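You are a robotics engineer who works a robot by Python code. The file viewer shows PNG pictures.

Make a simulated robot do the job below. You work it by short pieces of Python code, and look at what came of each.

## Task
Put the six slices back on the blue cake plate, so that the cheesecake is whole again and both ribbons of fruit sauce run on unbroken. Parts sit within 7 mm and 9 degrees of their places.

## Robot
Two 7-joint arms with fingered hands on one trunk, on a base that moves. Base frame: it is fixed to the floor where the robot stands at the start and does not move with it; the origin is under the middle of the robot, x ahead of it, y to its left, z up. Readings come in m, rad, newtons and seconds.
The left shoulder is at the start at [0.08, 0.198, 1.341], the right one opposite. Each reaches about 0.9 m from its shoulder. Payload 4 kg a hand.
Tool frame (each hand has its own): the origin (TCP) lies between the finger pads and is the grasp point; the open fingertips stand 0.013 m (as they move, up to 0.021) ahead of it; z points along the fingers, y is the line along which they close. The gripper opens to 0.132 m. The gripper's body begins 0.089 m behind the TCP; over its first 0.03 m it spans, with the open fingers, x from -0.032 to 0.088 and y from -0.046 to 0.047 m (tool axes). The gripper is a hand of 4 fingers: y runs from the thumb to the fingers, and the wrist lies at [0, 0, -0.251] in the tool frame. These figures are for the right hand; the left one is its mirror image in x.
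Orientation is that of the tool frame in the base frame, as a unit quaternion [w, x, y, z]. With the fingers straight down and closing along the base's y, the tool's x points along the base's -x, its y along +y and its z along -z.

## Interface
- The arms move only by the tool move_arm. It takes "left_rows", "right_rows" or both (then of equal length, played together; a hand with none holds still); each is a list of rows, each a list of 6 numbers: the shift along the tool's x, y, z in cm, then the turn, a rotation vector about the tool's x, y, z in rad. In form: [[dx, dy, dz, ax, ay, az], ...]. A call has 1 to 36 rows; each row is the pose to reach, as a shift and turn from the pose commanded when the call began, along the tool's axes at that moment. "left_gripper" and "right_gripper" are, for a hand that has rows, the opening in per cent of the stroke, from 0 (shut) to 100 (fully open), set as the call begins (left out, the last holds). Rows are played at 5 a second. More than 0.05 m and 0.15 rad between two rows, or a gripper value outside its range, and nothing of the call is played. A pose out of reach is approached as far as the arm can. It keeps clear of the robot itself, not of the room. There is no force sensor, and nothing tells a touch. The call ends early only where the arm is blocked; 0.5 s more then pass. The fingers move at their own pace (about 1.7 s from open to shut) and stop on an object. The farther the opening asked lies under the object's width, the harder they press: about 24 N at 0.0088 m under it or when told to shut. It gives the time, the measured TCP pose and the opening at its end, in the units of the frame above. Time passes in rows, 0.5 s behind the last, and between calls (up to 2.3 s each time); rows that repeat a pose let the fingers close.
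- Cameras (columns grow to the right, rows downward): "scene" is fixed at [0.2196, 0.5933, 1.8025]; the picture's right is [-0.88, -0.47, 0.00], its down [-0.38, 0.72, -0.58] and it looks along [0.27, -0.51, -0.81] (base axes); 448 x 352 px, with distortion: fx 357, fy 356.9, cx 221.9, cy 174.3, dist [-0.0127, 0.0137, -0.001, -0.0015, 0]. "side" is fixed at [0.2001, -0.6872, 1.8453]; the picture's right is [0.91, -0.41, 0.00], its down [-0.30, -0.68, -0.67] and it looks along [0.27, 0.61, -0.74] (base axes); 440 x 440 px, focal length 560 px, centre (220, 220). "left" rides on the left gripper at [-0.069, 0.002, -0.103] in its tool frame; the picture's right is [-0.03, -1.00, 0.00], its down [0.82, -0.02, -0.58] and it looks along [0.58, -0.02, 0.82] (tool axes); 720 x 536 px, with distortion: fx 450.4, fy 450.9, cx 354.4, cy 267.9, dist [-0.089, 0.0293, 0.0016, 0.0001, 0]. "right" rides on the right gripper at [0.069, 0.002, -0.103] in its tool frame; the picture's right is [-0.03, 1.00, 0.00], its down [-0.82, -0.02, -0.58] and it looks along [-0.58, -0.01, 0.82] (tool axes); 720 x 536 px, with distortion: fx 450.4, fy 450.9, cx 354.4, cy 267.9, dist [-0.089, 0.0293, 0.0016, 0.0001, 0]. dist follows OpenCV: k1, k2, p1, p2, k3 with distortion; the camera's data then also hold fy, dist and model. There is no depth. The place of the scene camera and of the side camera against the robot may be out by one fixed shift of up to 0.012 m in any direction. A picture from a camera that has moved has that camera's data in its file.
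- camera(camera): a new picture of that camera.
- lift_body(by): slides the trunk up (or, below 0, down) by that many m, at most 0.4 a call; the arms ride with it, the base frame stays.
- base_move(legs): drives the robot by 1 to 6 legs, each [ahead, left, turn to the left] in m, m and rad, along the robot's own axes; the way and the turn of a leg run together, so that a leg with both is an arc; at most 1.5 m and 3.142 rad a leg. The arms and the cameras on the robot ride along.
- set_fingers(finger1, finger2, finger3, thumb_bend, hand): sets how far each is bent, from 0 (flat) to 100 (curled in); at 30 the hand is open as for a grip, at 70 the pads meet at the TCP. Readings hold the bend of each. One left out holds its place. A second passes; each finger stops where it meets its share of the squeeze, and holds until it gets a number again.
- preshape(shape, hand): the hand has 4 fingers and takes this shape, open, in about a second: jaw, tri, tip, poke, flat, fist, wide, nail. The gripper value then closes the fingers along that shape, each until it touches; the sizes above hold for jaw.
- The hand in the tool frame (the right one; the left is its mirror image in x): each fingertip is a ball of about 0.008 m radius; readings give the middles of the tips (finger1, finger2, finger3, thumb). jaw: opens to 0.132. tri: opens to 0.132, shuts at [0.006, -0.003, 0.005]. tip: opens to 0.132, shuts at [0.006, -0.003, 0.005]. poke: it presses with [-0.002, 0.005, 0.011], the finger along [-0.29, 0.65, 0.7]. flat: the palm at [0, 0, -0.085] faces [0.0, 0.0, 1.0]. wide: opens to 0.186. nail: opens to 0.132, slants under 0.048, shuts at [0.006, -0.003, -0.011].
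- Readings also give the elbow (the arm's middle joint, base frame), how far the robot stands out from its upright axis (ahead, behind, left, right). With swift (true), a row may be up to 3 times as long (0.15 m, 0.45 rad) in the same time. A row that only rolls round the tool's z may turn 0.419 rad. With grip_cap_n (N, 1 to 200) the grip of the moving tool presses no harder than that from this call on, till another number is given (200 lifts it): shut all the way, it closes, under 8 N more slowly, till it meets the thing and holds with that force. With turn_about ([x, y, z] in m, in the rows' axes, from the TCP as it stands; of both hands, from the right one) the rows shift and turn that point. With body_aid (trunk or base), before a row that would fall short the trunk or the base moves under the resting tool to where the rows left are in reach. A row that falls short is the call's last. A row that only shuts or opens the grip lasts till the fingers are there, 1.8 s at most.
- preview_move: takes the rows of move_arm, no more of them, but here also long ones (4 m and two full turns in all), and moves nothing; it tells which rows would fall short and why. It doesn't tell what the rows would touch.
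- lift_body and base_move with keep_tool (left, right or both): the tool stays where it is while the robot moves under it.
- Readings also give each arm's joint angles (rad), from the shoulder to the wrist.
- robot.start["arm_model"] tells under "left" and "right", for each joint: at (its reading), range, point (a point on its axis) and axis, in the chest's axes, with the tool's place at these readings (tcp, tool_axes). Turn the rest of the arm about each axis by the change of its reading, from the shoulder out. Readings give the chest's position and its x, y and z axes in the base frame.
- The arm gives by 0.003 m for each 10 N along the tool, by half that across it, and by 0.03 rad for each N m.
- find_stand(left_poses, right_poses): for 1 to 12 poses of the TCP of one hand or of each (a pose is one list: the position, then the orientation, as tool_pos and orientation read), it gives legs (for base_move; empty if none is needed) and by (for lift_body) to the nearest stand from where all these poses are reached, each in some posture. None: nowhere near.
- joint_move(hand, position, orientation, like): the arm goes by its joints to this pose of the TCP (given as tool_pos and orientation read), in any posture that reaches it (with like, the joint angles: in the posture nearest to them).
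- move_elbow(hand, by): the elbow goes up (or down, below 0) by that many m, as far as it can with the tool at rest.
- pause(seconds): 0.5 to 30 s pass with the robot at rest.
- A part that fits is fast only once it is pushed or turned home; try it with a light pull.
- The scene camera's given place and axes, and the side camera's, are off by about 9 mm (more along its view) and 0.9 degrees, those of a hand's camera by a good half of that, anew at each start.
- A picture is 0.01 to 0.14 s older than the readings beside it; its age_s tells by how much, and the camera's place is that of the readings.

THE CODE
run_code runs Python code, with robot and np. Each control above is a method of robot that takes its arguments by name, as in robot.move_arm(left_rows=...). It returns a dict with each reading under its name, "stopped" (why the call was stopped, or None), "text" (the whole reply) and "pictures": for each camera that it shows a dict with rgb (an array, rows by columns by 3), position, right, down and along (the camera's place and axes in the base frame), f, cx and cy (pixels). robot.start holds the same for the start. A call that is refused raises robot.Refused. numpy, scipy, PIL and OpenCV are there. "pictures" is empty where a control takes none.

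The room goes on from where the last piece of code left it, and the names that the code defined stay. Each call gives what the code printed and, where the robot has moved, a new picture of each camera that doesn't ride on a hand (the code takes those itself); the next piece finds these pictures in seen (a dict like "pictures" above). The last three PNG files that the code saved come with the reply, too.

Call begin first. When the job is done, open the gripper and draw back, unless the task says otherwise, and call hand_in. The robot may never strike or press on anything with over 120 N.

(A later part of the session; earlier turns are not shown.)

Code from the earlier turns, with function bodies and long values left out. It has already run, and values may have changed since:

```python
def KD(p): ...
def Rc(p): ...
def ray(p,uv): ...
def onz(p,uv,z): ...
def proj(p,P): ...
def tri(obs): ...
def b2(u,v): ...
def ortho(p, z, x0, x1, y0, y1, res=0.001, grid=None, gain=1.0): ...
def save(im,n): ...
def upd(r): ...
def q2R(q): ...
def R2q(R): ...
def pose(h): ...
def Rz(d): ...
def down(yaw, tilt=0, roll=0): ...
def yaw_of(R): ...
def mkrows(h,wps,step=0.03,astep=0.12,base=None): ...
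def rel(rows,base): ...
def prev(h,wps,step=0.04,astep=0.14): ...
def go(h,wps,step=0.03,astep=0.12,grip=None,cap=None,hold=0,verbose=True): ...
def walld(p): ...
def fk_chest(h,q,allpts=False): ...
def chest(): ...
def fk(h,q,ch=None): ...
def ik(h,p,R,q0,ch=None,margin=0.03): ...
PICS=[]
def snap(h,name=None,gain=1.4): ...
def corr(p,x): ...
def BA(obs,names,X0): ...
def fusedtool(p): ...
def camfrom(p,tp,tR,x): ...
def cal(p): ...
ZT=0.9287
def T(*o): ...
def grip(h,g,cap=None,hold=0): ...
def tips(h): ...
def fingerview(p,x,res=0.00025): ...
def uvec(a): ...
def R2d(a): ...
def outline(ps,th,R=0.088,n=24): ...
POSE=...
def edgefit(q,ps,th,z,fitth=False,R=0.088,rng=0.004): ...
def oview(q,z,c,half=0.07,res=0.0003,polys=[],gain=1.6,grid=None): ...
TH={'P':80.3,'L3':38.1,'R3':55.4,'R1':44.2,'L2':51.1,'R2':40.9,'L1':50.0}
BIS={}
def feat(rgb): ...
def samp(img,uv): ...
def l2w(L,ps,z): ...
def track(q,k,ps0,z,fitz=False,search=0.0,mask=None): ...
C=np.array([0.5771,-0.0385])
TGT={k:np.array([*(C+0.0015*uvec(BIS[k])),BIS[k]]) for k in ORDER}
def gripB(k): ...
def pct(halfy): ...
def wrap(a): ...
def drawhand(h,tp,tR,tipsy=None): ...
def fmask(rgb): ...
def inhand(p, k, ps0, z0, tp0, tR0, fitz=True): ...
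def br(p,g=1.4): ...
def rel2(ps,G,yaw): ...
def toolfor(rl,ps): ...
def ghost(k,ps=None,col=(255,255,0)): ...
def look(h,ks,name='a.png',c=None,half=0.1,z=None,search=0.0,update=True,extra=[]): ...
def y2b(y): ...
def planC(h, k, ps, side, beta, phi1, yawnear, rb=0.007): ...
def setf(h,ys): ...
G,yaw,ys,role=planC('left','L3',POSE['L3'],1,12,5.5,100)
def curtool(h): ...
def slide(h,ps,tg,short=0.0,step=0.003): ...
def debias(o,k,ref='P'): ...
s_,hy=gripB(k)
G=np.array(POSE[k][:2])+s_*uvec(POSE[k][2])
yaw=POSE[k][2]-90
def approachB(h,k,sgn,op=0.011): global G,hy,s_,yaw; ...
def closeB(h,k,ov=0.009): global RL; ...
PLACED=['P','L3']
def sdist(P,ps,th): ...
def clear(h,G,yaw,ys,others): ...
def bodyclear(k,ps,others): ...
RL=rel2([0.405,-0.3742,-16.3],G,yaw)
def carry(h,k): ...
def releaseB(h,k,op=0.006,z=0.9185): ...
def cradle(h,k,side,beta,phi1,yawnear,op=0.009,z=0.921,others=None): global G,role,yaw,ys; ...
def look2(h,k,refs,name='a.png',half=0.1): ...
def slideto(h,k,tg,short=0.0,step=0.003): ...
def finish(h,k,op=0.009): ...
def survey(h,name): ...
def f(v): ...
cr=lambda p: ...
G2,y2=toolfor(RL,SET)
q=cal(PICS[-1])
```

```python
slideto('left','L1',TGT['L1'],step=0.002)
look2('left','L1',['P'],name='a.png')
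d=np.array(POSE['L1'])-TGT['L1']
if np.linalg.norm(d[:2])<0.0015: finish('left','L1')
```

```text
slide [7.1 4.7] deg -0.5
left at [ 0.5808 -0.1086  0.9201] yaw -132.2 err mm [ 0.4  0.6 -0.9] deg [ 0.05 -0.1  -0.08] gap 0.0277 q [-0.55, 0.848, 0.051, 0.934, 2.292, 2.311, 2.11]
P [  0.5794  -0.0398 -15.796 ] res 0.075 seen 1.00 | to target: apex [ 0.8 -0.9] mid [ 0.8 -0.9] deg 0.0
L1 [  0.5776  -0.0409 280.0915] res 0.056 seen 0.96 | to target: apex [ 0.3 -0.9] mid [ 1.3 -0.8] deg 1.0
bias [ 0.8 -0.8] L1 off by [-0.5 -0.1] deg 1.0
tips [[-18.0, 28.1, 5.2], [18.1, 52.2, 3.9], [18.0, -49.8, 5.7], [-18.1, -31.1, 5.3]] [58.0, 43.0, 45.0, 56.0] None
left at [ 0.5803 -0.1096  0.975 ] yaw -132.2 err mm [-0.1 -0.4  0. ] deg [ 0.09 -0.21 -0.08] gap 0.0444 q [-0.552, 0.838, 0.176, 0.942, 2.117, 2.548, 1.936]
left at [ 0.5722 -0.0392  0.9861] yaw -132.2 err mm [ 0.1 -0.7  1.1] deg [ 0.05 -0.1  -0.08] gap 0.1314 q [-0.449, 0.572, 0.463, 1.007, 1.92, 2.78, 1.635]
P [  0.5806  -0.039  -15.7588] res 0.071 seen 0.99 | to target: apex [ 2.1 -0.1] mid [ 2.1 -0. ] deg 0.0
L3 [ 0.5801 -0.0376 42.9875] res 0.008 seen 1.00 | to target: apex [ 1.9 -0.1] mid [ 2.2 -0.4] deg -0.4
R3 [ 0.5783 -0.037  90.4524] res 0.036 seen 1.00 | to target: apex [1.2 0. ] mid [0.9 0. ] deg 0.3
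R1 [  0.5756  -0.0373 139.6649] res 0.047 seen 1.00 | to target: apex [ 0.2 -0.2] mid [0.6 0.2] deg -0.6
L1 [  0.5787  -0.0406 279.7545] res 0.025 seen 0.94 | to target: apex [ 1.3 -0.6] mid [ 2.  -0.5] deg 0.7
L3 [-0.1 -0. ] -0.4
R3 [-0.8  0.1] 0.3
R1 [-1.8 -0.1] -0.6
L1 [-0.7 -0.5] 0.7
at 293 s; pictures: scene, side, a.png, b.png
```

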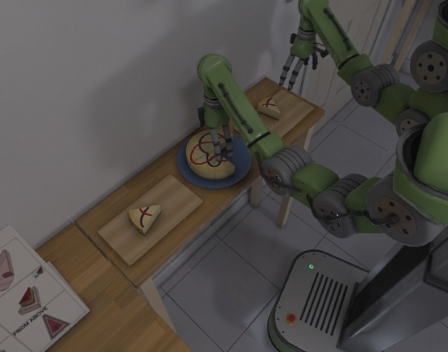

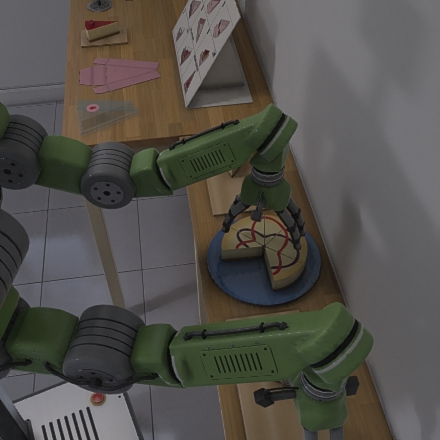

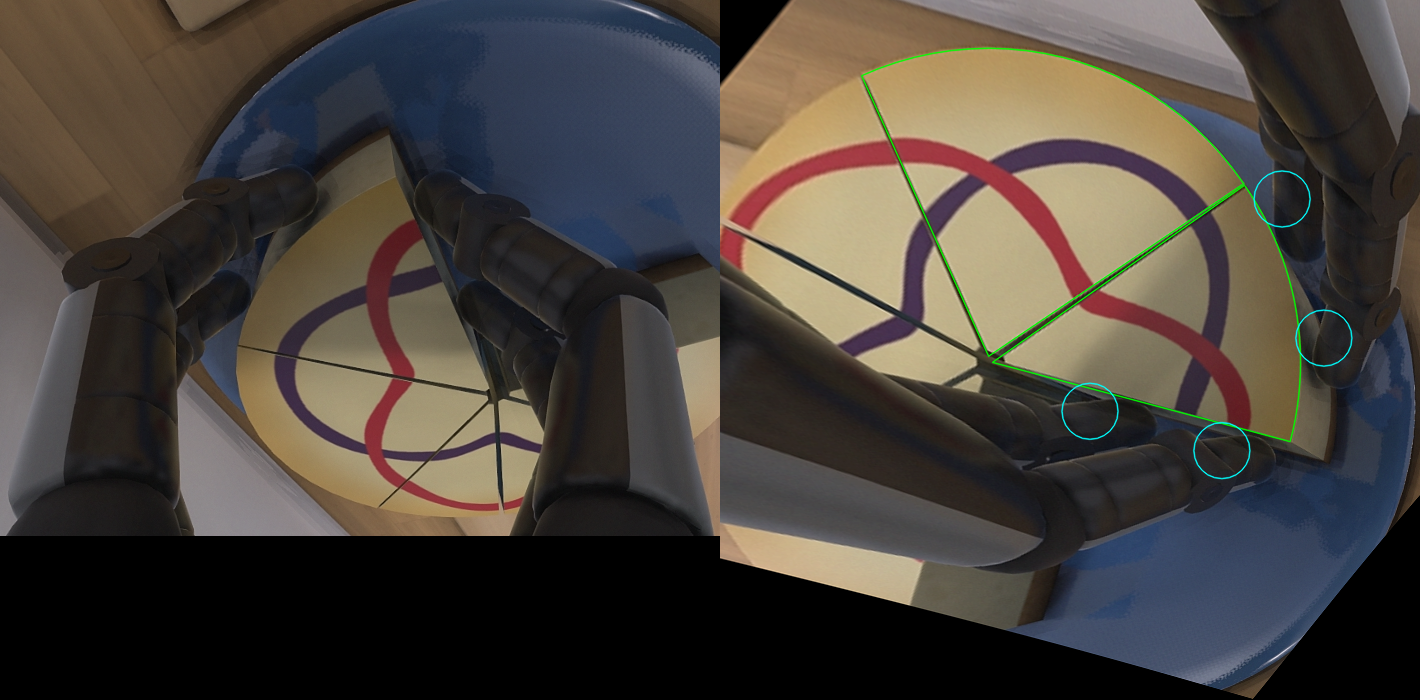

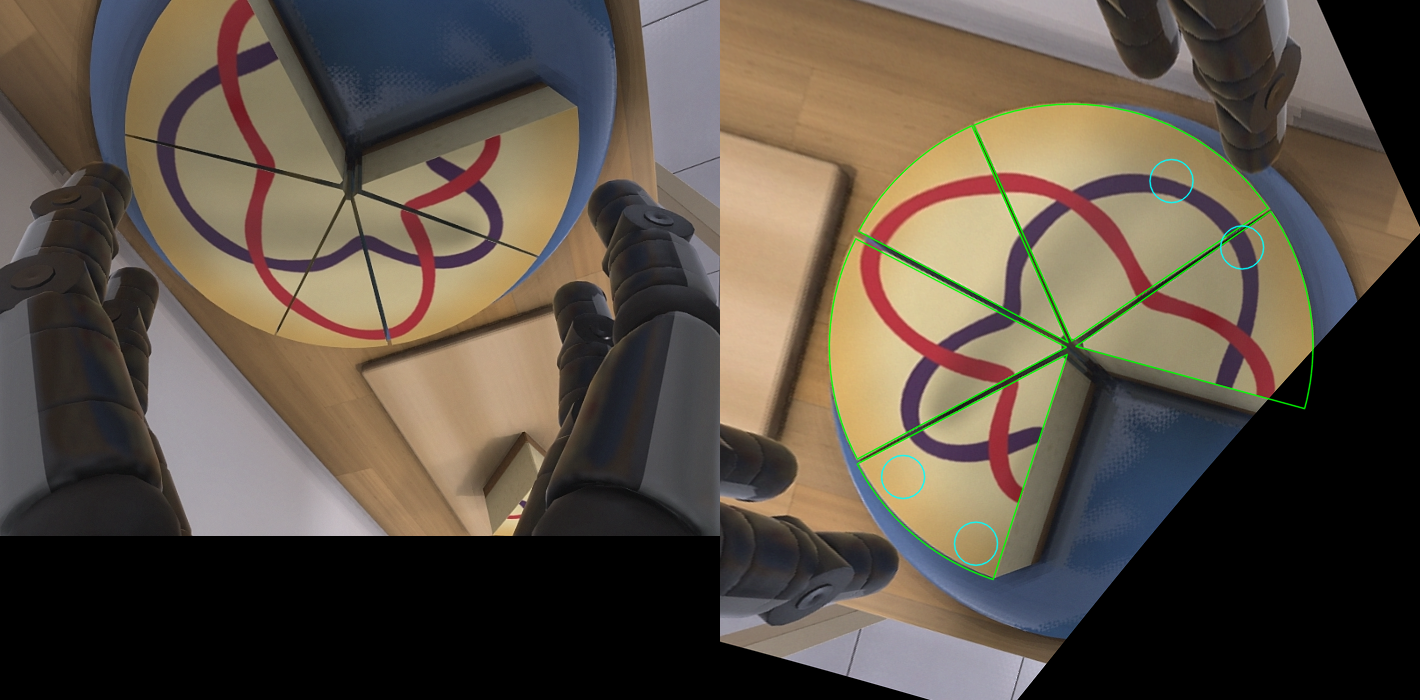

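```python
for k in('L3','R3','R1','L1'): print(k,POSE[k])
POSE['R1']=[0.5746,-0.0374,139.7]
def nomRL(k): s,hy=gripB(k);return s,hy
def setclear(k,ps,others,op=0.007,h='right'):
    s,hy=gripB(k);G=np.array(ps[:2])+(s+0.002)*uvec(ps[2]);return clear(h,G,ps[2]-90,[hy+op]*4,others)
def comr(k,ps):
    a=np.radians(TH[k]/2);return np.linalg.norm(np.array(ps[:2])+2/3*0.088*np.sin(a)/a*uvec(ps[2])-C)*1000
keep=list(POSE['R2'])
for a in(0.025,0.030,0.035,0.04):
    S1=TGT['R2']+np.r_[0.028*uvec(164.4)+a*uvec(254.4),0]
    SB=TGT['R2']+np.r_[0.001*uvec(164.4)+a*uvec(254.4),0]
    print('a',a,'R2 set clear',setclear('R2',S1,PLACED),'com',round(comr('R2',S1)),round(comr('R2',SB)))
    POSE['R2']=list(SB)
    for er in(0.038,0.042,0.046):
        best=max(((min(setclear('L2',TGT['L2']+np.r_[er*uvec(BIS['L2'])+et*uvec(BIS['L2']+90),0],PLACED+['R2'],op=0.006)),et) for et in np.arange(0,0.02,0.001)))
        S2=TGT['L2']+np.r_[er*uvec(BIS['L2'])+best[1]*uvec(BIS['L2']+90),0]
        print('   er',er,'clear,et',best,'com',round(comr('L2',S2)))
POSE['R2']=keep
```

```text
L3 [np.float64(0.578052695838301), np.float64(-0.037494930461379666), np.float64(42.98750735202695)]
R3 [np.float64(0.5762745154375324), np.float64(-0.036883267153910194), np.float64(90.45244337965345)]
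R1 [np.float64(0.5736153962250095), np.float64(-0.03722254643428783), np.float64(139.66493718433748)]
L1 [np.float64(0.5766228986201537), np.float64(-0.04048664171863819), np.float64(279.7545342242508)]
a 0.025 R2 set clear [54.6 78.5 16.   3.7] com 94 83
   er 0.038 clear,et (np.float64(-1.4), np.float64(0.009000000000000001)) com 97
   er 0.042 clear,et (np.float64(0.3), np.float64(0.009000000000000001)) com 101
   er 0.046 clear,et (np.float64(2.1), np.float64(0.009000000000000001)) com 105
a 0.03 R2 set clear [57.8 80.2 21.   3.7] com 98 88
   er 0.038 clear,et (np.float64(0.1), np.float64(0.011)) com 97
   er 0.042 clear,et (np.float64(1.8), np.float64(0.011)) com 101
   er 0.046 clear,et (np.float64(3.6), np.float64(0.011)) com 105
a 0.035 R2 set clear [61.3 82.1 26.   3.8] com 103 93
   er 0.038 clear,et (np.float64(1.7), np.float64(0.012)) com 97
   er 0.042 clear,et (np.float64(3.5), np.float64(0.012)) com 101
   er 0.046 clear,et (np.float64(5.2), np.float64(0.012)) com 105
a 0.04 R2 set clear [64.9 84.2 31.   3.8] com 107 98
   er 0.038 clear,et (np.float64(3.5), np.float64(0.014)) com 97
   er 0.042 clear,et (np.float64(5.3), np.float64(0.014)) com 101
   er 0.046 clear,et (np.float64(7.0), np.float64(0.014)) com 105
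at 293 s; pictures: none, as the robot has not moved
```

```python
go('left',[([0.60,0.1,0.995],down(170)),([0.63,0.28,0.995],down(150))])
go('right',[([0.47,-0.36,0.99],down(50))])
approachB('right','R2',1);print(tips('right').round(1).tolist())
```

```text
left at [0.6302 0.281  0.9932] yaw 150.1 err mm [ 0.2  1.  -1.8] deg [-0.03 -0.11  0.09] gap 0.1314 q [0.152, 0.501, 0.757, 0.625, 2.232, 2.4, -0.016]
right at [ 0.4706 -0.3603  0.9903] yaw 50.1 err mm [ 0.6 -0.3  0.3] deg [-0.1   0.21  0.05] gap 0.1311 q [0.396, -0.232, 1.312, 0.909, 1.094, -2.639, -1.745]
right at [ 0.5061 -0.3124  0.9619] yaw 64.4 err mm [ 0.4  1.2 -0.1] deg [-0.03  0.25 -0.17] gap 0.0771 q [0.265, -0.117, 1.126, 0.939, 1.019, -2.545, -1.943]
R2 [  0.4516  -0.2866 -25.4586] res 0.046 seen 0.99 | to target: apex [-124.6 -246.9] mid [ -40.8 -225.9] deg 100.9
right at [ 0.5068 -0.3119  0.9193] yaw 64.4 err mm [1.  0.9 0.3] deg [-0.03  0.25 -0.13] gap 0.0745 q [0.264, -0.091, 0.97, 0.993, 0.902, -2.389, -2.058]
R2 [  0.4517  -0.2863 -25.4409] res 0.059 seen 1.00 | to target: apex [-124.5 -246.6] mid [ -40.7 -225.6] deg 101.0
[[17.6, 46.4, 5.1], [-18.2, 45.9, 4.7], [-18.3, -44.8, 4.4], [18.3, -45.0, 5.5]]
at 304 s; pictures: scene, side, a.png, b.png
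```

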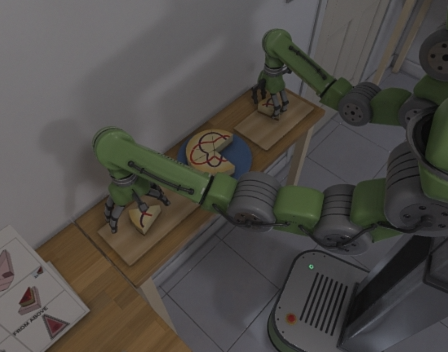

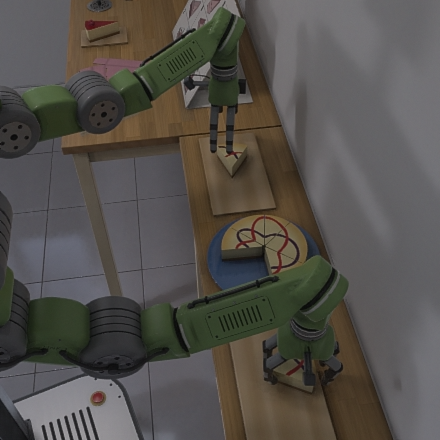

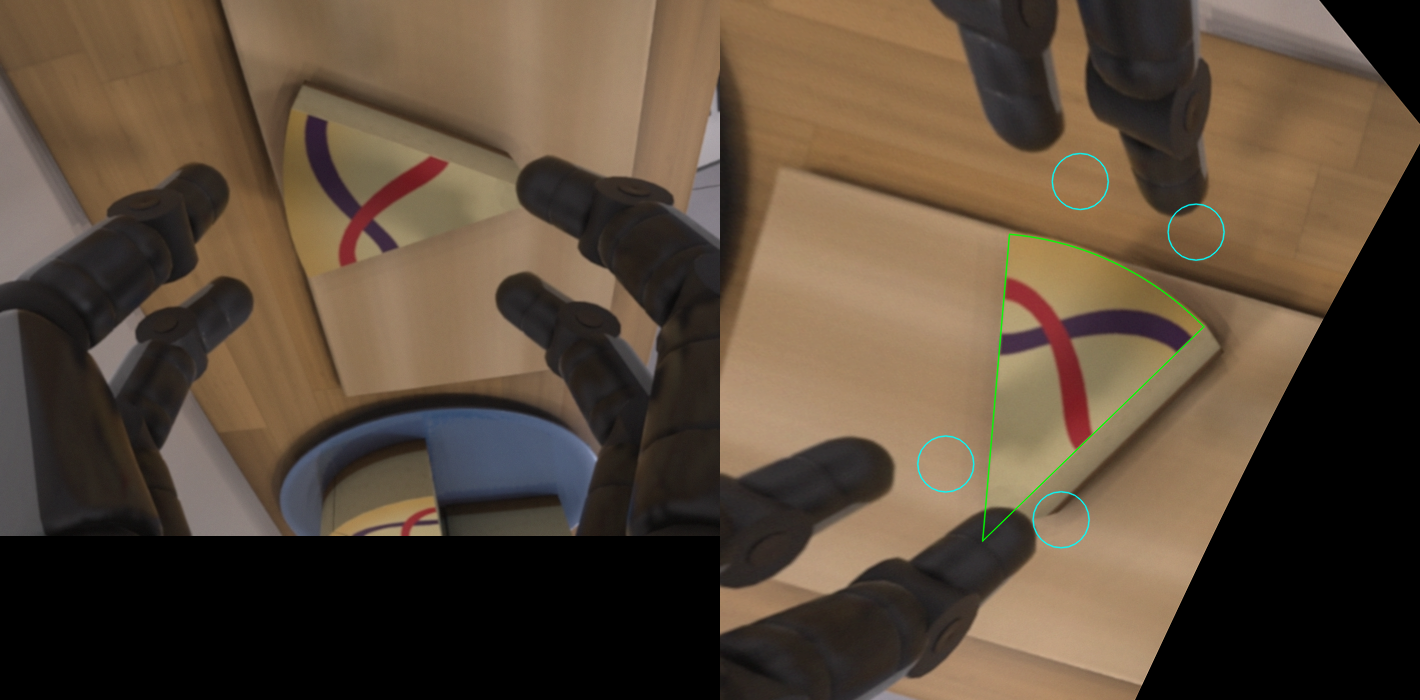

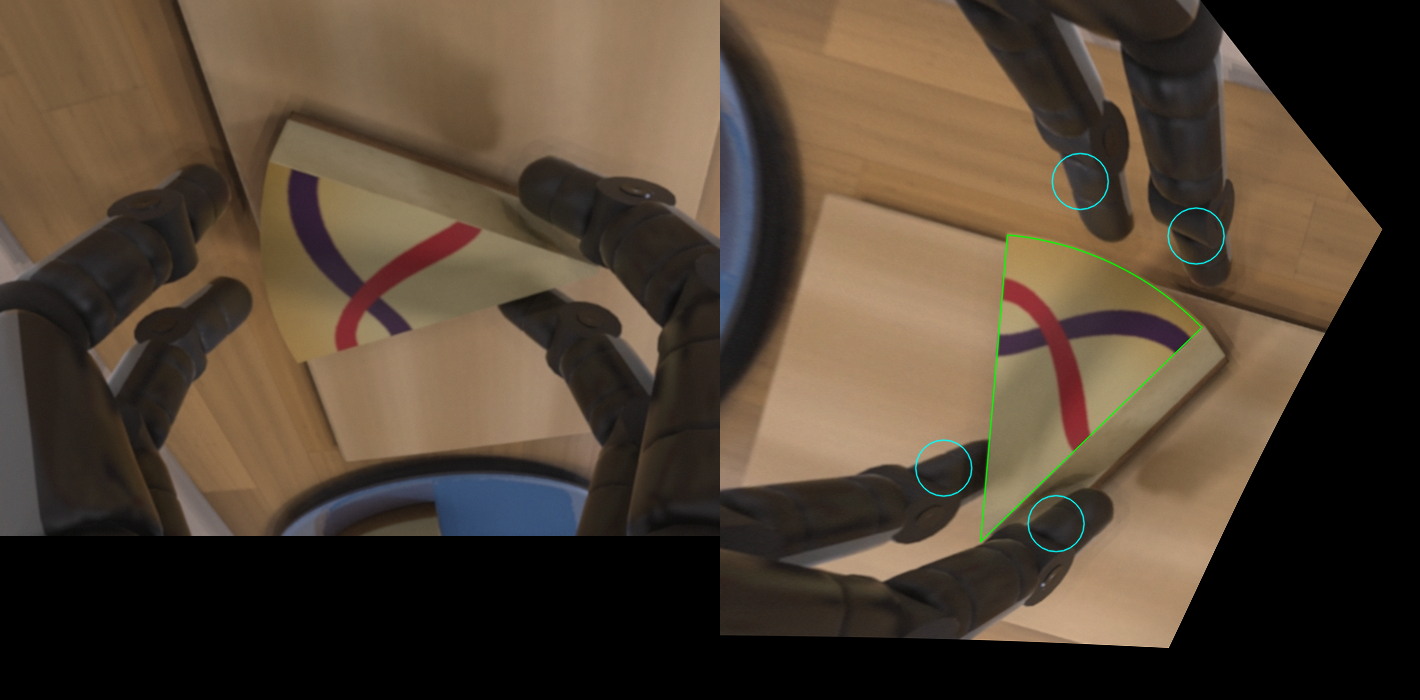

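```python
closeB('right','R2')
SET=TGT['R2']+np.r_[0.029*uvec(164.4)+0.028*uvec(254.4),0];SET[2]-=360
G2,y2=toolfor(RL,SET);print(G2,y2,clear('right',G2,y2,[hy+0.007]*4,PLACED),bodyclear('R2',SET,PLACED),comr('R2',SET))
print(prev('right',[([*G,0.98],down(yaw)),([*G2,0.98],down(y2)),([*G2,0.919],down(y2))]))
```

```text
closed [ 27.6  28.1 -26.1 -27.9] cmd 25.614148682189573
right at [ 0.5049 -0.3129  0.9296] yaw 64.4 err mm [-0.9 -0.1 -1.4] deg [-0.03  0.25 -0.13] gap 0.0395 q [0.265, -0.101, 1.012, 0.983, 0.932, -2.429, -2.03]
[ 27.2  27.5 -26.1 -27.9]
[ 27.2  27.5 -26.1 -27.9]
(array([  0.448 ,  -0.2856, -26.264 ]), np.float64(0.928), np.float64(0.07357186533922888), np.float64(0.9624819624819625))
(array([  0.448 ,  -0.2858, -26.3176]), np.float64(0.928), np.float64(0.078872648379298), np.float64(0.9555555555555556))
(array([  0.448 ,  -0.2859, -26.3126]), np.float64(0.928), np.float64(0.07991042233168448), np.float64(0.952958152958153))
[ 0.5041 -0.1111] -35.529103160486784 [21.2  4.7 57.6 80.2] {'P': 42.8, 'L3': 43.0, 'R3': 41.8, 'R1': 31.0, 'L1': 29.8} 96.93442035842025
every row is in reach
right fingertips at the last pose, as now bent (base frame): [[0.505, -0.079, 0.914], [0.535, -0.1, 0.914], [0.504, -0.143, 0.914], [0.473, -0.124, 0.914]]
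at 314 s; pictures: scene, side, a.png
```

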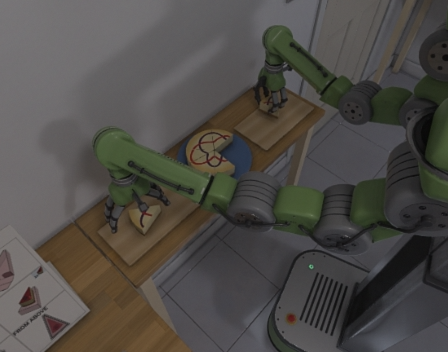

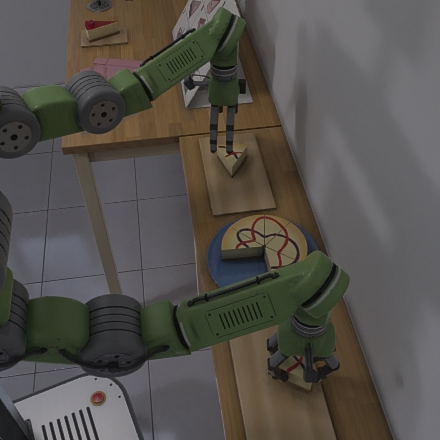

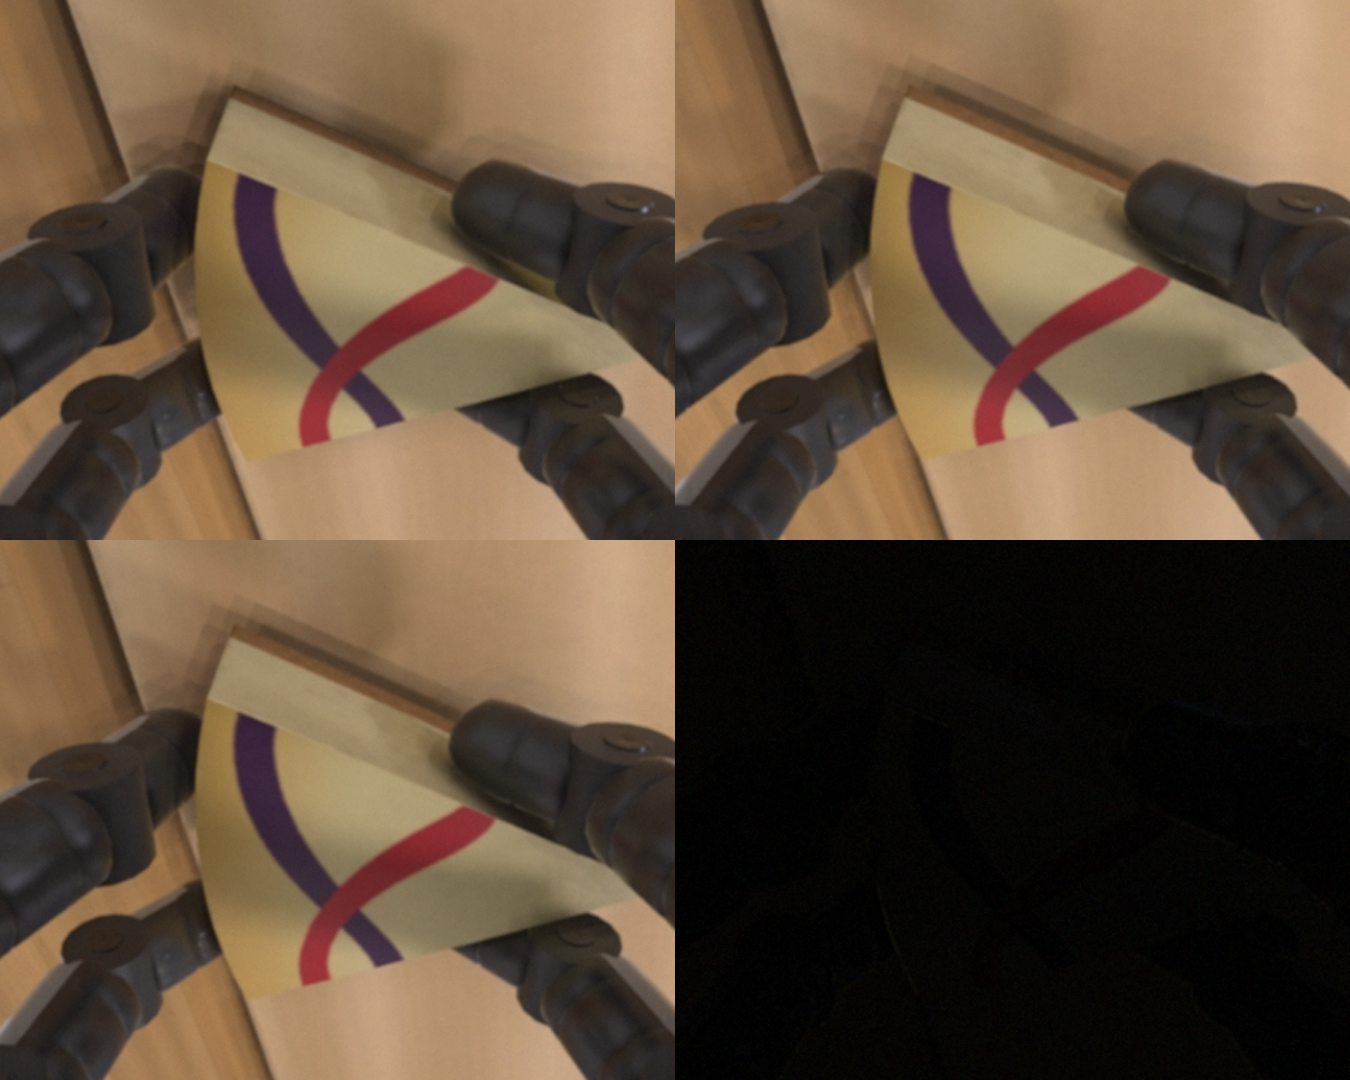

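```python
p0=carry('right','R2')
go('right',[([*G2,0.94],down(y2))],step=0.008)
releaseB('right','R2',op=0.007)
```

```text
right at [ 0.5055 -0.3115  0.9809] yaw 64.4 err mm [-0.3  1.3  0.9] deg [-0.06  0.1  -0.13] gap 0.0386 q [0.265, -0.133, 1.206, 0.899, 1.059, -2.594, -1.904]
right at [ 0.5047 -0.1117  0.9798] yaw -35.6 err mm [ 0.6 -0.6 -0.2] deg [ 0.03  0.11 -0.11] gap 0.0379 q [-0.199, -0.271, 1.562, 0.552, 0.866, -2.335, 0.115]
[ 26.2  26.4 -24.2 -25.6] (array([  0.4478,  -0.2867, -25.7657]), np.float64(0.928), np.float64(0.08408775767062869), np.float64(0.9278499278499278))
right at [ 0.5036 -0.1121  0.9405] yaw -35.6 err mm [-0.5 -1.   0.5] deg [ 0.03  0.11 -0.11] gap 0.0379 q [-0.199, -0.272, 1.456, 0.607, 0.803, -2.243, 0.054]
right at [ 0.5035 -0.1122  0.9245] yaw -35.6 err mm [-0.6 -1.1  0.5] deg [ 0.03  0.11 -0.11] gap 0.0366 q [-0.199, -0.265, 1.408, 0.616, 0.773, -2.194, 0.023]
right at [ 0.5038 -0.1107  0.92  ] yaw -35.6 err mm [-0.3  0.4  1.5] deg [-0.11  0.03 -0.11] gap 0.0367 q [-0.199, -0.26, 1.395, 0.616, 0.764, -2.182, 0.016]
[ 42.1  41.4 -41.5 -41.4]
right at [ 0.504  -0.1118  0.9248] yaw -35.6 err mm [-0.1 -0.7  0.3] deg [ 0.14  0.07 -0.11] gap 0.0671 q [-0.201, -0.265, 1.41, 0.614, 0.771, -2.192, 0.023]
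(array([   0.54  ,   -0.0587, -125.9487]), np.float64(0.9287), np.float64(0.082142953655274), np.float64(0.911976911976912))
(array([   0.5415,   -0.0618, -126.448 ]), np.float64(0.9287), np.float64(0.05814460267740868), np.float64(0.9624819624819625))
(array([   0.5413,   -0.0624, -126.4543]), np.float64(0.9287), np.float64(0.05661338722504011), np.float64(0.9731601731601731))
at 330 s; pictures: scene, side, a.png
```

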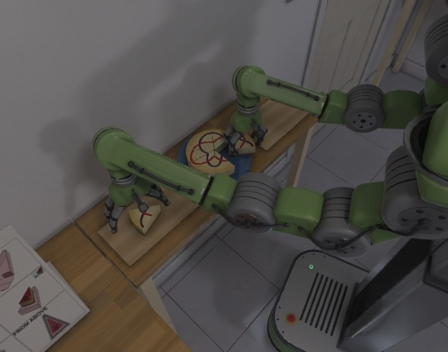

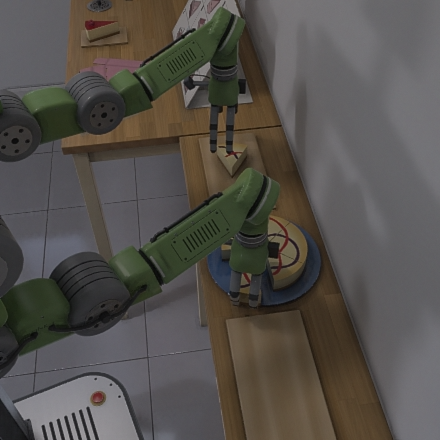

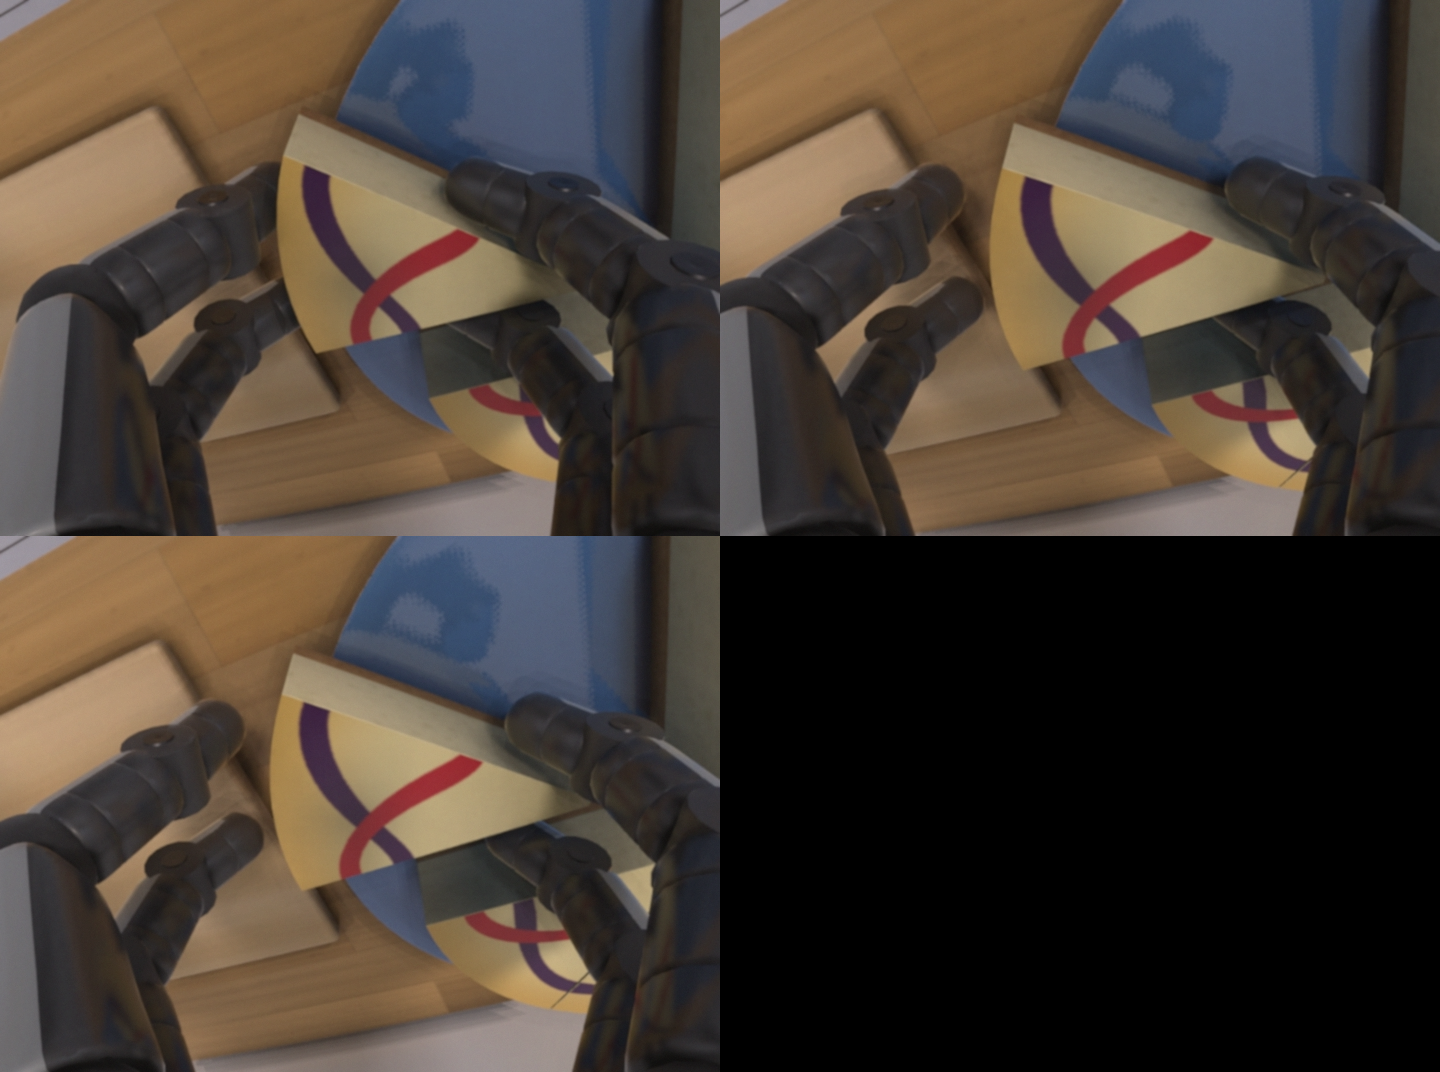

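```python
POSE['R2']=[0.5414,-0.0620,233.55]
go('right',[([*G2,0.962],down(y2))],step=0.008,cap=200)
SB=TGT['R2']+np.r_[0.0015*uvec(164.4)+0.039*uvec(254.4),0]
ok=cradle('right','R2',-1,12,5.5,-4)
G3,y3=toolfor(rel2(POSE['R2'],G,yaw),SB);print(clear('right',G3,y3,ys+0.009,PLACED),bodyclear('R2',SB,PLACED),comr('R2',SB))
```

```text
right at [ 0.5032 -0.1105  0.9636] yaw -35.6 err mm [-0.9  0.6  1.6] deg [ 0.03  0.11 -0.11] gap 0.0671 q [-0.201, -0.274, 1.517, 0.597, 0.859, -2.325, 0.108]
G [ 0.4912 -0.1119] yaw -4.0 phi,t [(np.float64(5.5), np.float64(30.5)), (np.float64(30.8), np.float64(75.7))] tips [13.2 40.5 37.3 16.4] ['face2', 'face1', 'rim1', 'rim2']
right at [ 0.4912 -0.1124  0.9621] yaw -3.9 err mm [-0.  -0.5  0.1] deg [0.   0.11 0.1 ] gap 0.0671 q [-0.206, -0.323, 1.484, 0.716, 0.906, -2.396, -0.391]
tips [[18.6, 23.4, 4.9], [-17.7, 51.3, 5.0], [-18.0, -46.9, 4.9], [17.7, -26.9, 5.5]] [61.0, 44.0, 46.0, 59.0] None
P [  0.5768  -0.0394 -16.1265] res 0.030 seen 0.90 | to target: apex [-1.8 -0.4] mid [-1.9 -0.8] deg -0.3
R2 [  0.5415  -0.0607 233.0565] res 0.044 seen 0.98 | to target: apex [-34.7 -21. ] mid [-35.1 -20.7] deg -0.5
G [ 0.4909 -0.1102] yaw -4.5 phi,t [(np.float64(5.5), np.float64(30.5)), (np.float64(30.8), np.float64(75.7))] tips [13.2 40.5 37.3 16.4] ['face2', 'face1', 'rim1', 'rim2']
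clear now [52.  17.  49.6 74.5] at end [25.6 -9.7  6.1 38.3] tips [[18.6, 23.4, 4.9], [-17.7, 51.3, 5.0], [-18.0, -46.9, 4.9], [17.7, -26.9, 5.5]]
right at [ 0.4914 -0.1118  0.9203] yaw -4.5 err mm [ 0.5 -1.6 -0.7] deg [ 0.11 -0.    0.02] gap 0.0345 q [-0.209, -0.312, 1.36, 0.757, 0.815, -2.262, -0.466]
tips [[18.1, 14.2, 4.6], [-18.0, 40.7, 5.6], [-18.4, -38.7, 5.1], [18.6, -17.6, 5.2]] [66.0, 50.0, 51.0, 64.0] None
P [  0.5765  -0.0399 -16.2944] res 0.106 seen 0.61 | to target: apex [-2. -1.] mid [-2.1 -1.4] deg -0.5
R2 [  0.5433  -0.0606 232.8656] res 0.065 seen 0.95 | to target: apex [-32.9 -20.9] mid [-33.5 -20.5] deg -0.7
[52.6 22.8 47.1 57.4] {'P': 33.1, 'L3': 41.7, 'R3': 41.7, 'R1': 40.8, 'L1': 2.3} 96.72404017257632
at 338 s; pictures: scene, side, a.png, b.png
```

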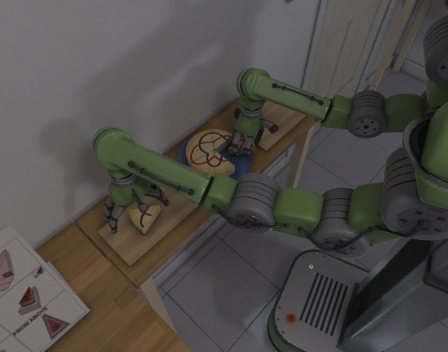

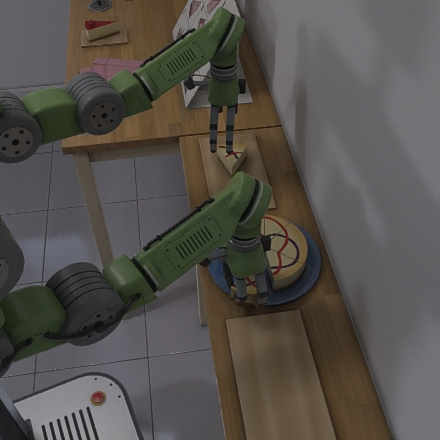

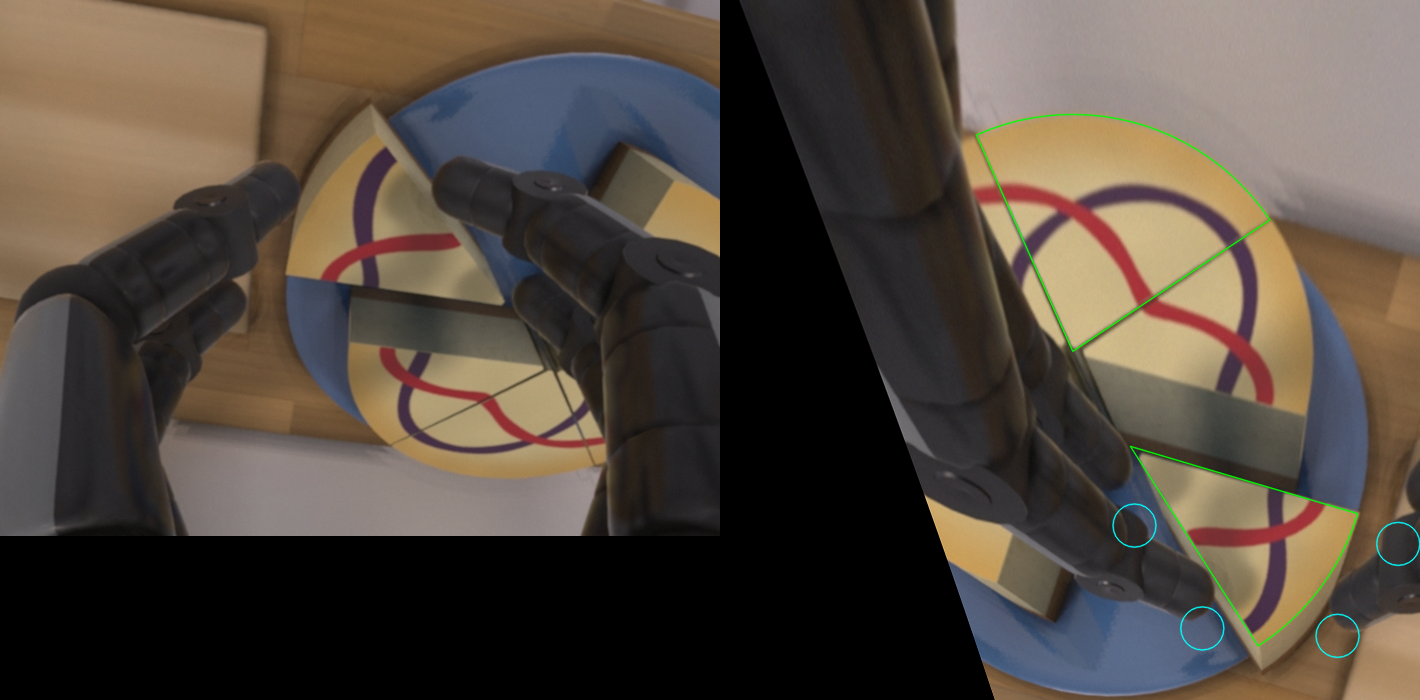

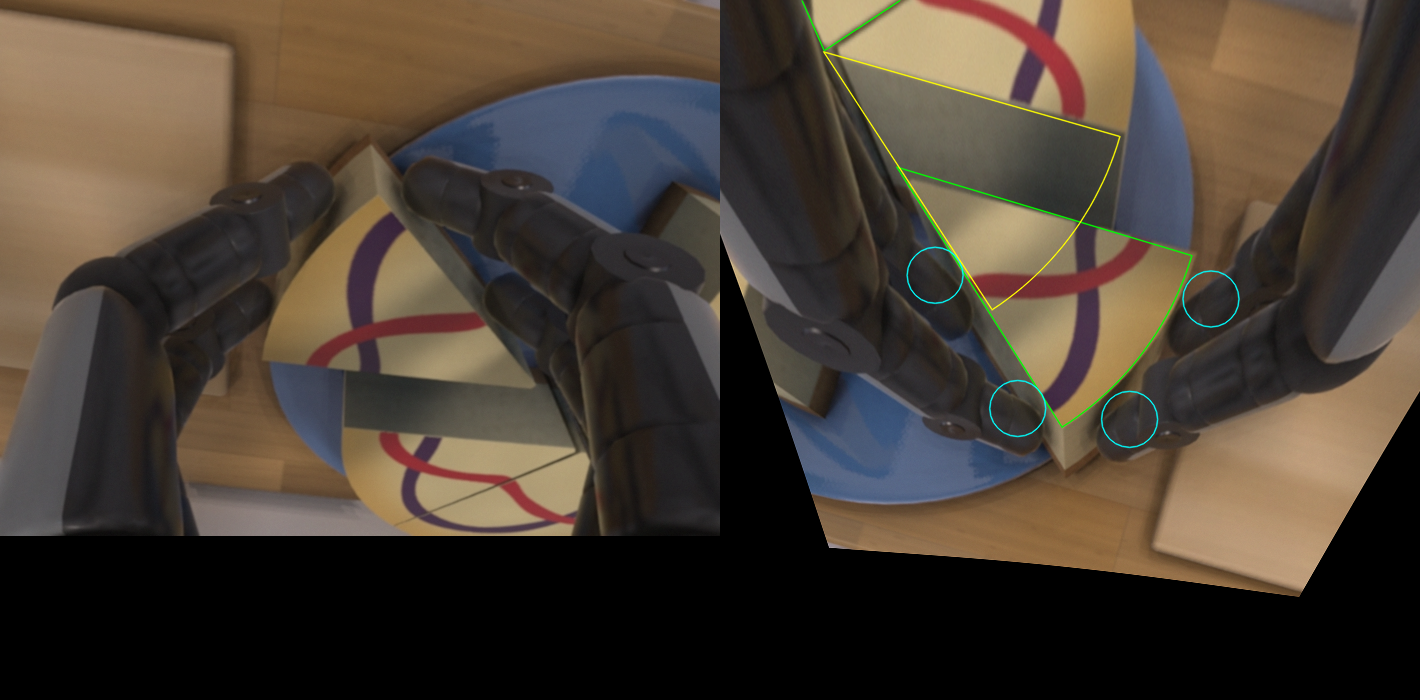

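```python
slideto('right','R2',SB,short=0.006)
look2('right','R2',['L1'],name='a.png',half=0.12);print((np.array(POSE['R2'])-SB)*[1000,1000,1])
slideto('right','R2',SB,step=0.002)
look2('right','R2',['L1'],name='b.png',half=0.12);print((np.array(POSE['R2'])-SB)*[1000,1000,1],bodyclear('R2',POSE['R2'],PLACED))
```

```text
slide [ 16.9 -13.2] deg 0.7
right at [ 0.507  -0.1242  0.9219] yaw -3.9 err mm [-0.8 -0.8  0.9] deg [-0.   -0.11 -0.14] gap 0.0167 q [-0.171, -0.241, 1.319, 0.721, 0.813, -2.257, -0.518]
L1 [  0.576   -0.0412 279.9105] res 0.052 seen 0.96 | to target: apex [-1.3 -1.2] mid [-0.5 -1.1] deg 0.9
R2 [  0.5601  -0.0726 233.5623] res 0.066 seen 0.96 | to target: apex [-16.1 -32.9] mid [-16.2 -32.9] deg -0.0
bias [-0.5 -0.7] R2 off by [-15.7 -32.2] deg -0.0
[-3.7214  4.9256 -0.0377]
slide [ 3.8 -5. ] deg 0.0
right at [ 0.5126 -0.129   0.921 ] yaw -3.9 err mm [ 1.  -0.6  0. ] deg [-0.   -0.11 -0.18] gap 0.0176 q [-0.157, -0.222, 1.306, 0.712, 0.812, -2.251, -0.536]
L1 [  0.577   -0.0412 279.9278] res 0.056 seen 0.96 | to target: apex [-0.4 -1.2] mid [ 0.5 -1.1] deg 0.9
R2 [  0.5653  -0.0785 232.9592] res 0.065 seen 0.98 | to target: apex [-10.9 -38.8] mid [-11.4 -38.5] deg -0.6
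bias [ 0.5 -0.7] R2 off by [-11.4 -38.1] deg -0.6
[ 0.5258 -0.9859 -0.6408] {'P': 33.2, 'L3': 42.5, 'R3': 42.5, 'R1': 41.6, 'L1': 1.6}
at 342 s; pictures: scene, side, a.png, b.png
```

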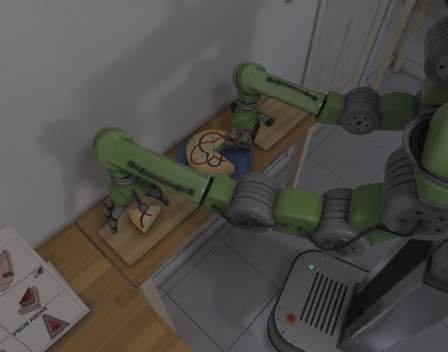

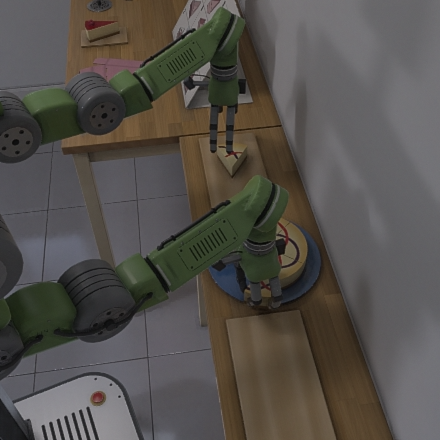

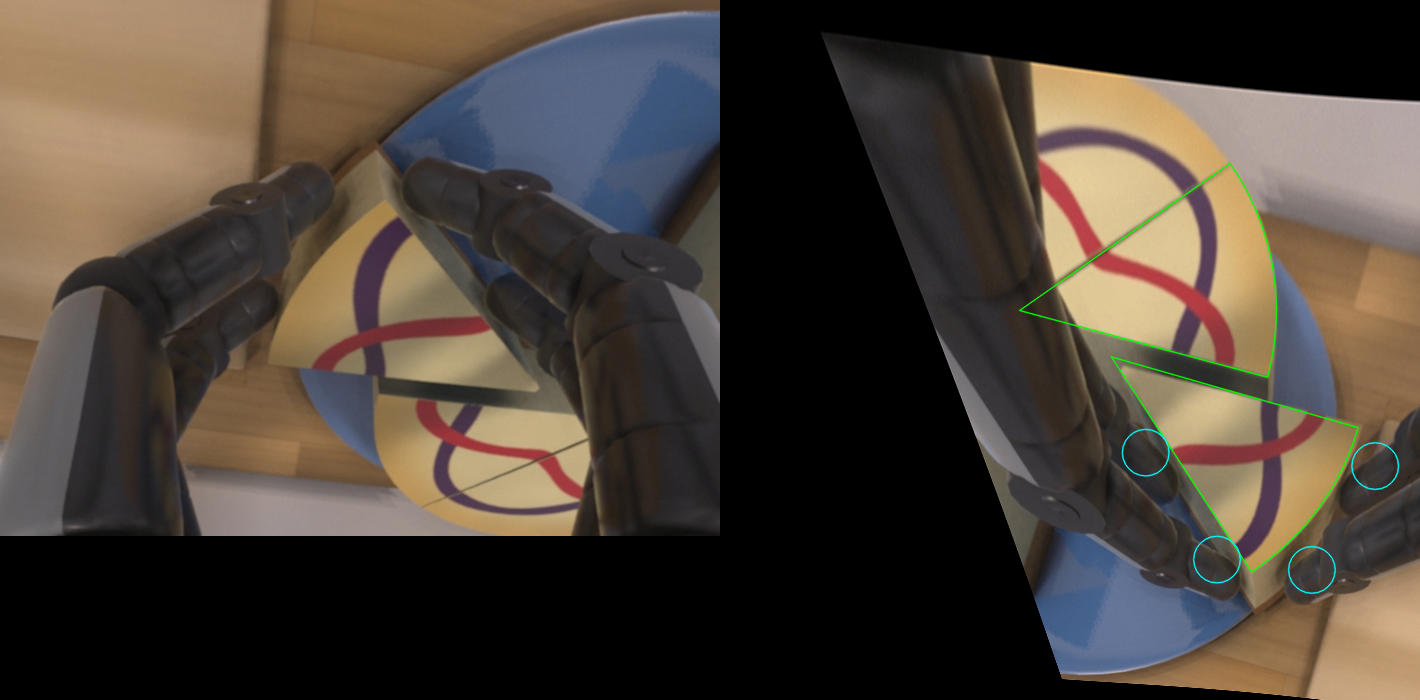

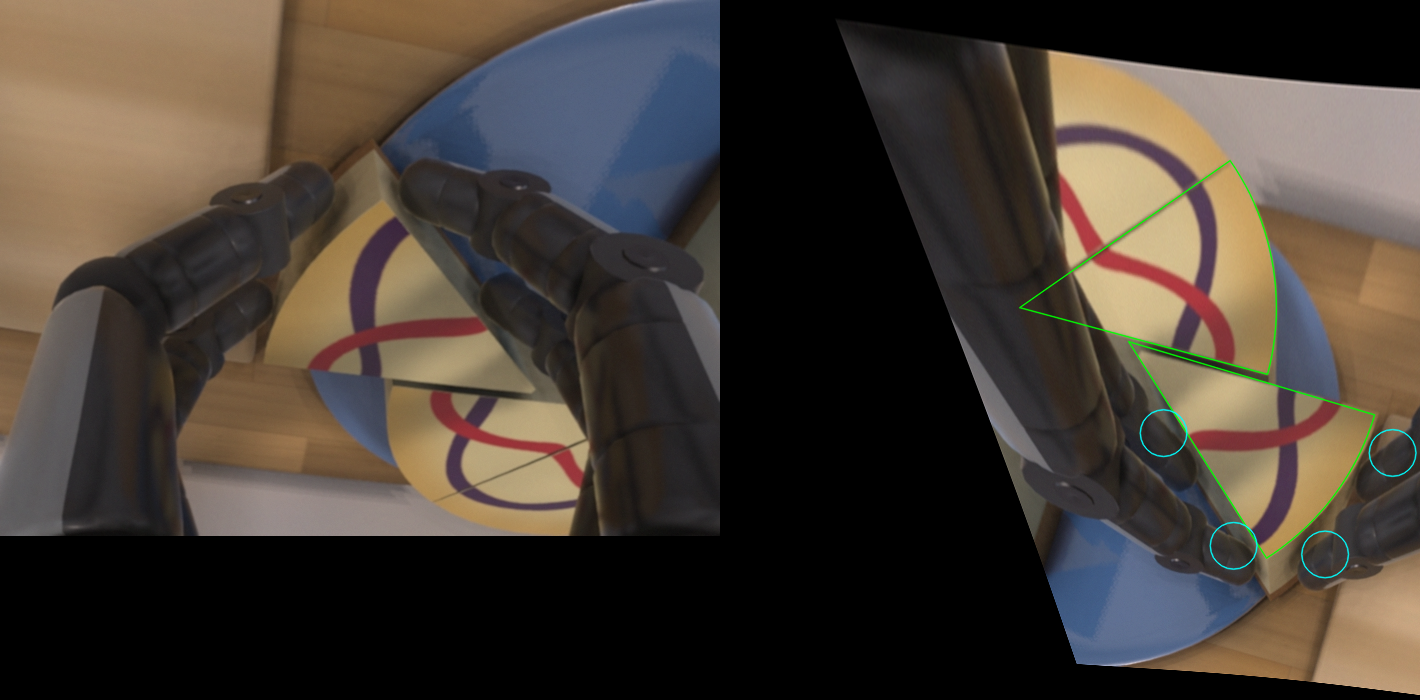

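```python
setf('right',ys+0.009);G,y,z=curtool('right')
go('right',[([*G,0.975],down(y))],step=0.008)
go('right',[([0.54,-0.07,0.99],down(-15))],grip=100,hold=3)
o=look('right',PLACED+['R2'],c=C,half=0.14,name='a.png',update=False)
for k in PLACED[1:]+['R2']: print(k,o[k]-POSE[k])
oR=o
go('right',[([0.46,-0.43,0.995],down(-15))])
k='L2';s_,hy=gripB(k);Gp=np.array(POSE[k][:2])+s_*uvec(POSE[k][2]);yp=POSE[k][2]+90
S2=TGT['L2']+np.r_[0.041*uvec(BIS['L2'])+0.014*uvec(BIS['L2']+90),0];G2=S2[:2]+(s_+0.002)*uvec(S2[2]);y2=S2[2]+90
print(Gp,yp,G2,y2)
print(prev('left',[([*Gp,0.98],down(yp)),([*Gp,0.919],down(yp)),([*Gp,0.98],down(yp)),([*G2,0.98],down(y2)),([*G2,0.919],down(y2))]))
for z in(0.98,0.919): print(ik('left',np.array([*G2,z]),down(y2),np.array([-0.5,0.3,0.6,1.0,2.0,2.6,2.6])))
```

```text
tips [[17.7, 22.7, 5.7], [-18.1, 51.0, 5.2], [-17.7, -47.0, 3.9], [18.8, -26.3, 5.8]] [61.0, 44.0, 46.0, 59.0] None
right at [ 0.511  -0.1292  0.9746] yaw -3.9 err mm [-0.6 -0.8 -0.4] deg [-0.   -0.11 -0.18] gap 0.034 q [-0.157, -0.232, 1.475, 0.642, 0.916, -2.407, -0.429]
right at [ 0.5393 -0.0708  0.9894] yaw -15.1 err mm [-0.7 -0.8 -0.6] deg [-0.11  0.01 -0.06] gap 0.1305 q [-0.272, -0.005, 1.408, 0.466, 0.894, -2.381, -0.141]
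P [  0.578   -0.0391 -15.9883] res 0.016 seen 0.97 | to target: apex [-0.5 -0.2] mid [-0.6 -0.4] deg -0.2
L3 [ 0.5766 -0.0371 41.1134] res 0.058 seen 0.79 | to target: apex [-1.6  0.3] mid [-0.1 -1.3] deg -2.3
R3 [ 0.5762 -0.0376 90.2622] res 0.056 seen 0.78 | to target: apex [-0.9 -0.6] mid [-1.  -0.6] deg 0.1
R1 [  0.5741  -0.0377 139.7647] res 0.031 seen 0.96 | to target: apex [-1.3 -0.6] mid [-1.  -0.3] deg -0.5
L1 [  0.5768  -0.0404 279.8028] res 0.048 seen 0.99 | to target: apex [-0.5 -0.4] mid [ 0.2 -0.3] deg 0.8
R2 [  0.5636  -0.0794 232.5737] res 0.042 seen 0.99 | to target: apex [-12.6 -39.7] mid [-13.4 -39.1] deg -1.0
L3 [-0.0015  0.0004 -1.8741]
R3 [-0.0001 -0.0007 -0.1902]
R1 [-0.0005 -0.0003  0.0647]
L1 [0.0002 0.0001 0.0482]
R2 [-0.0012 -0.0015 -0.3855]
right at [ 0.4599 -0.4305  0.9941] yaw -14.9 err mm [-0.1 -0.5 -0.9] deg [0.   0.   0.05] gap 0.1305 q [0.552, -0.155, 1.447, 0.67, 1.033, -2.562, -0.827]
[0.6441 0.2622] 154.4 [ 0.4785 -0.0658] 277.6
every row is in reach
left fingertips at the last pose, as now bent (base frame): [[0.555, -0.074, 0.914], [0.55, -0.038, 0.914], [0.403, -0.057, 0.914], [0.408, -0.093, 0.914]]
(array([-0.5821,  0.1642,  0.8821,  1.0011,  1.8941,  2.8093,  2.609 ]), np.float64(4.4946680363726287e-08))
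(array([-0.5821,  0.2409,  0.5364,  1.1945,  2.0819,  2.5945,  2.7967]), np.float64(3.2169640820625134e-08))
at 351 s; pictures: scene, side, a.png
```

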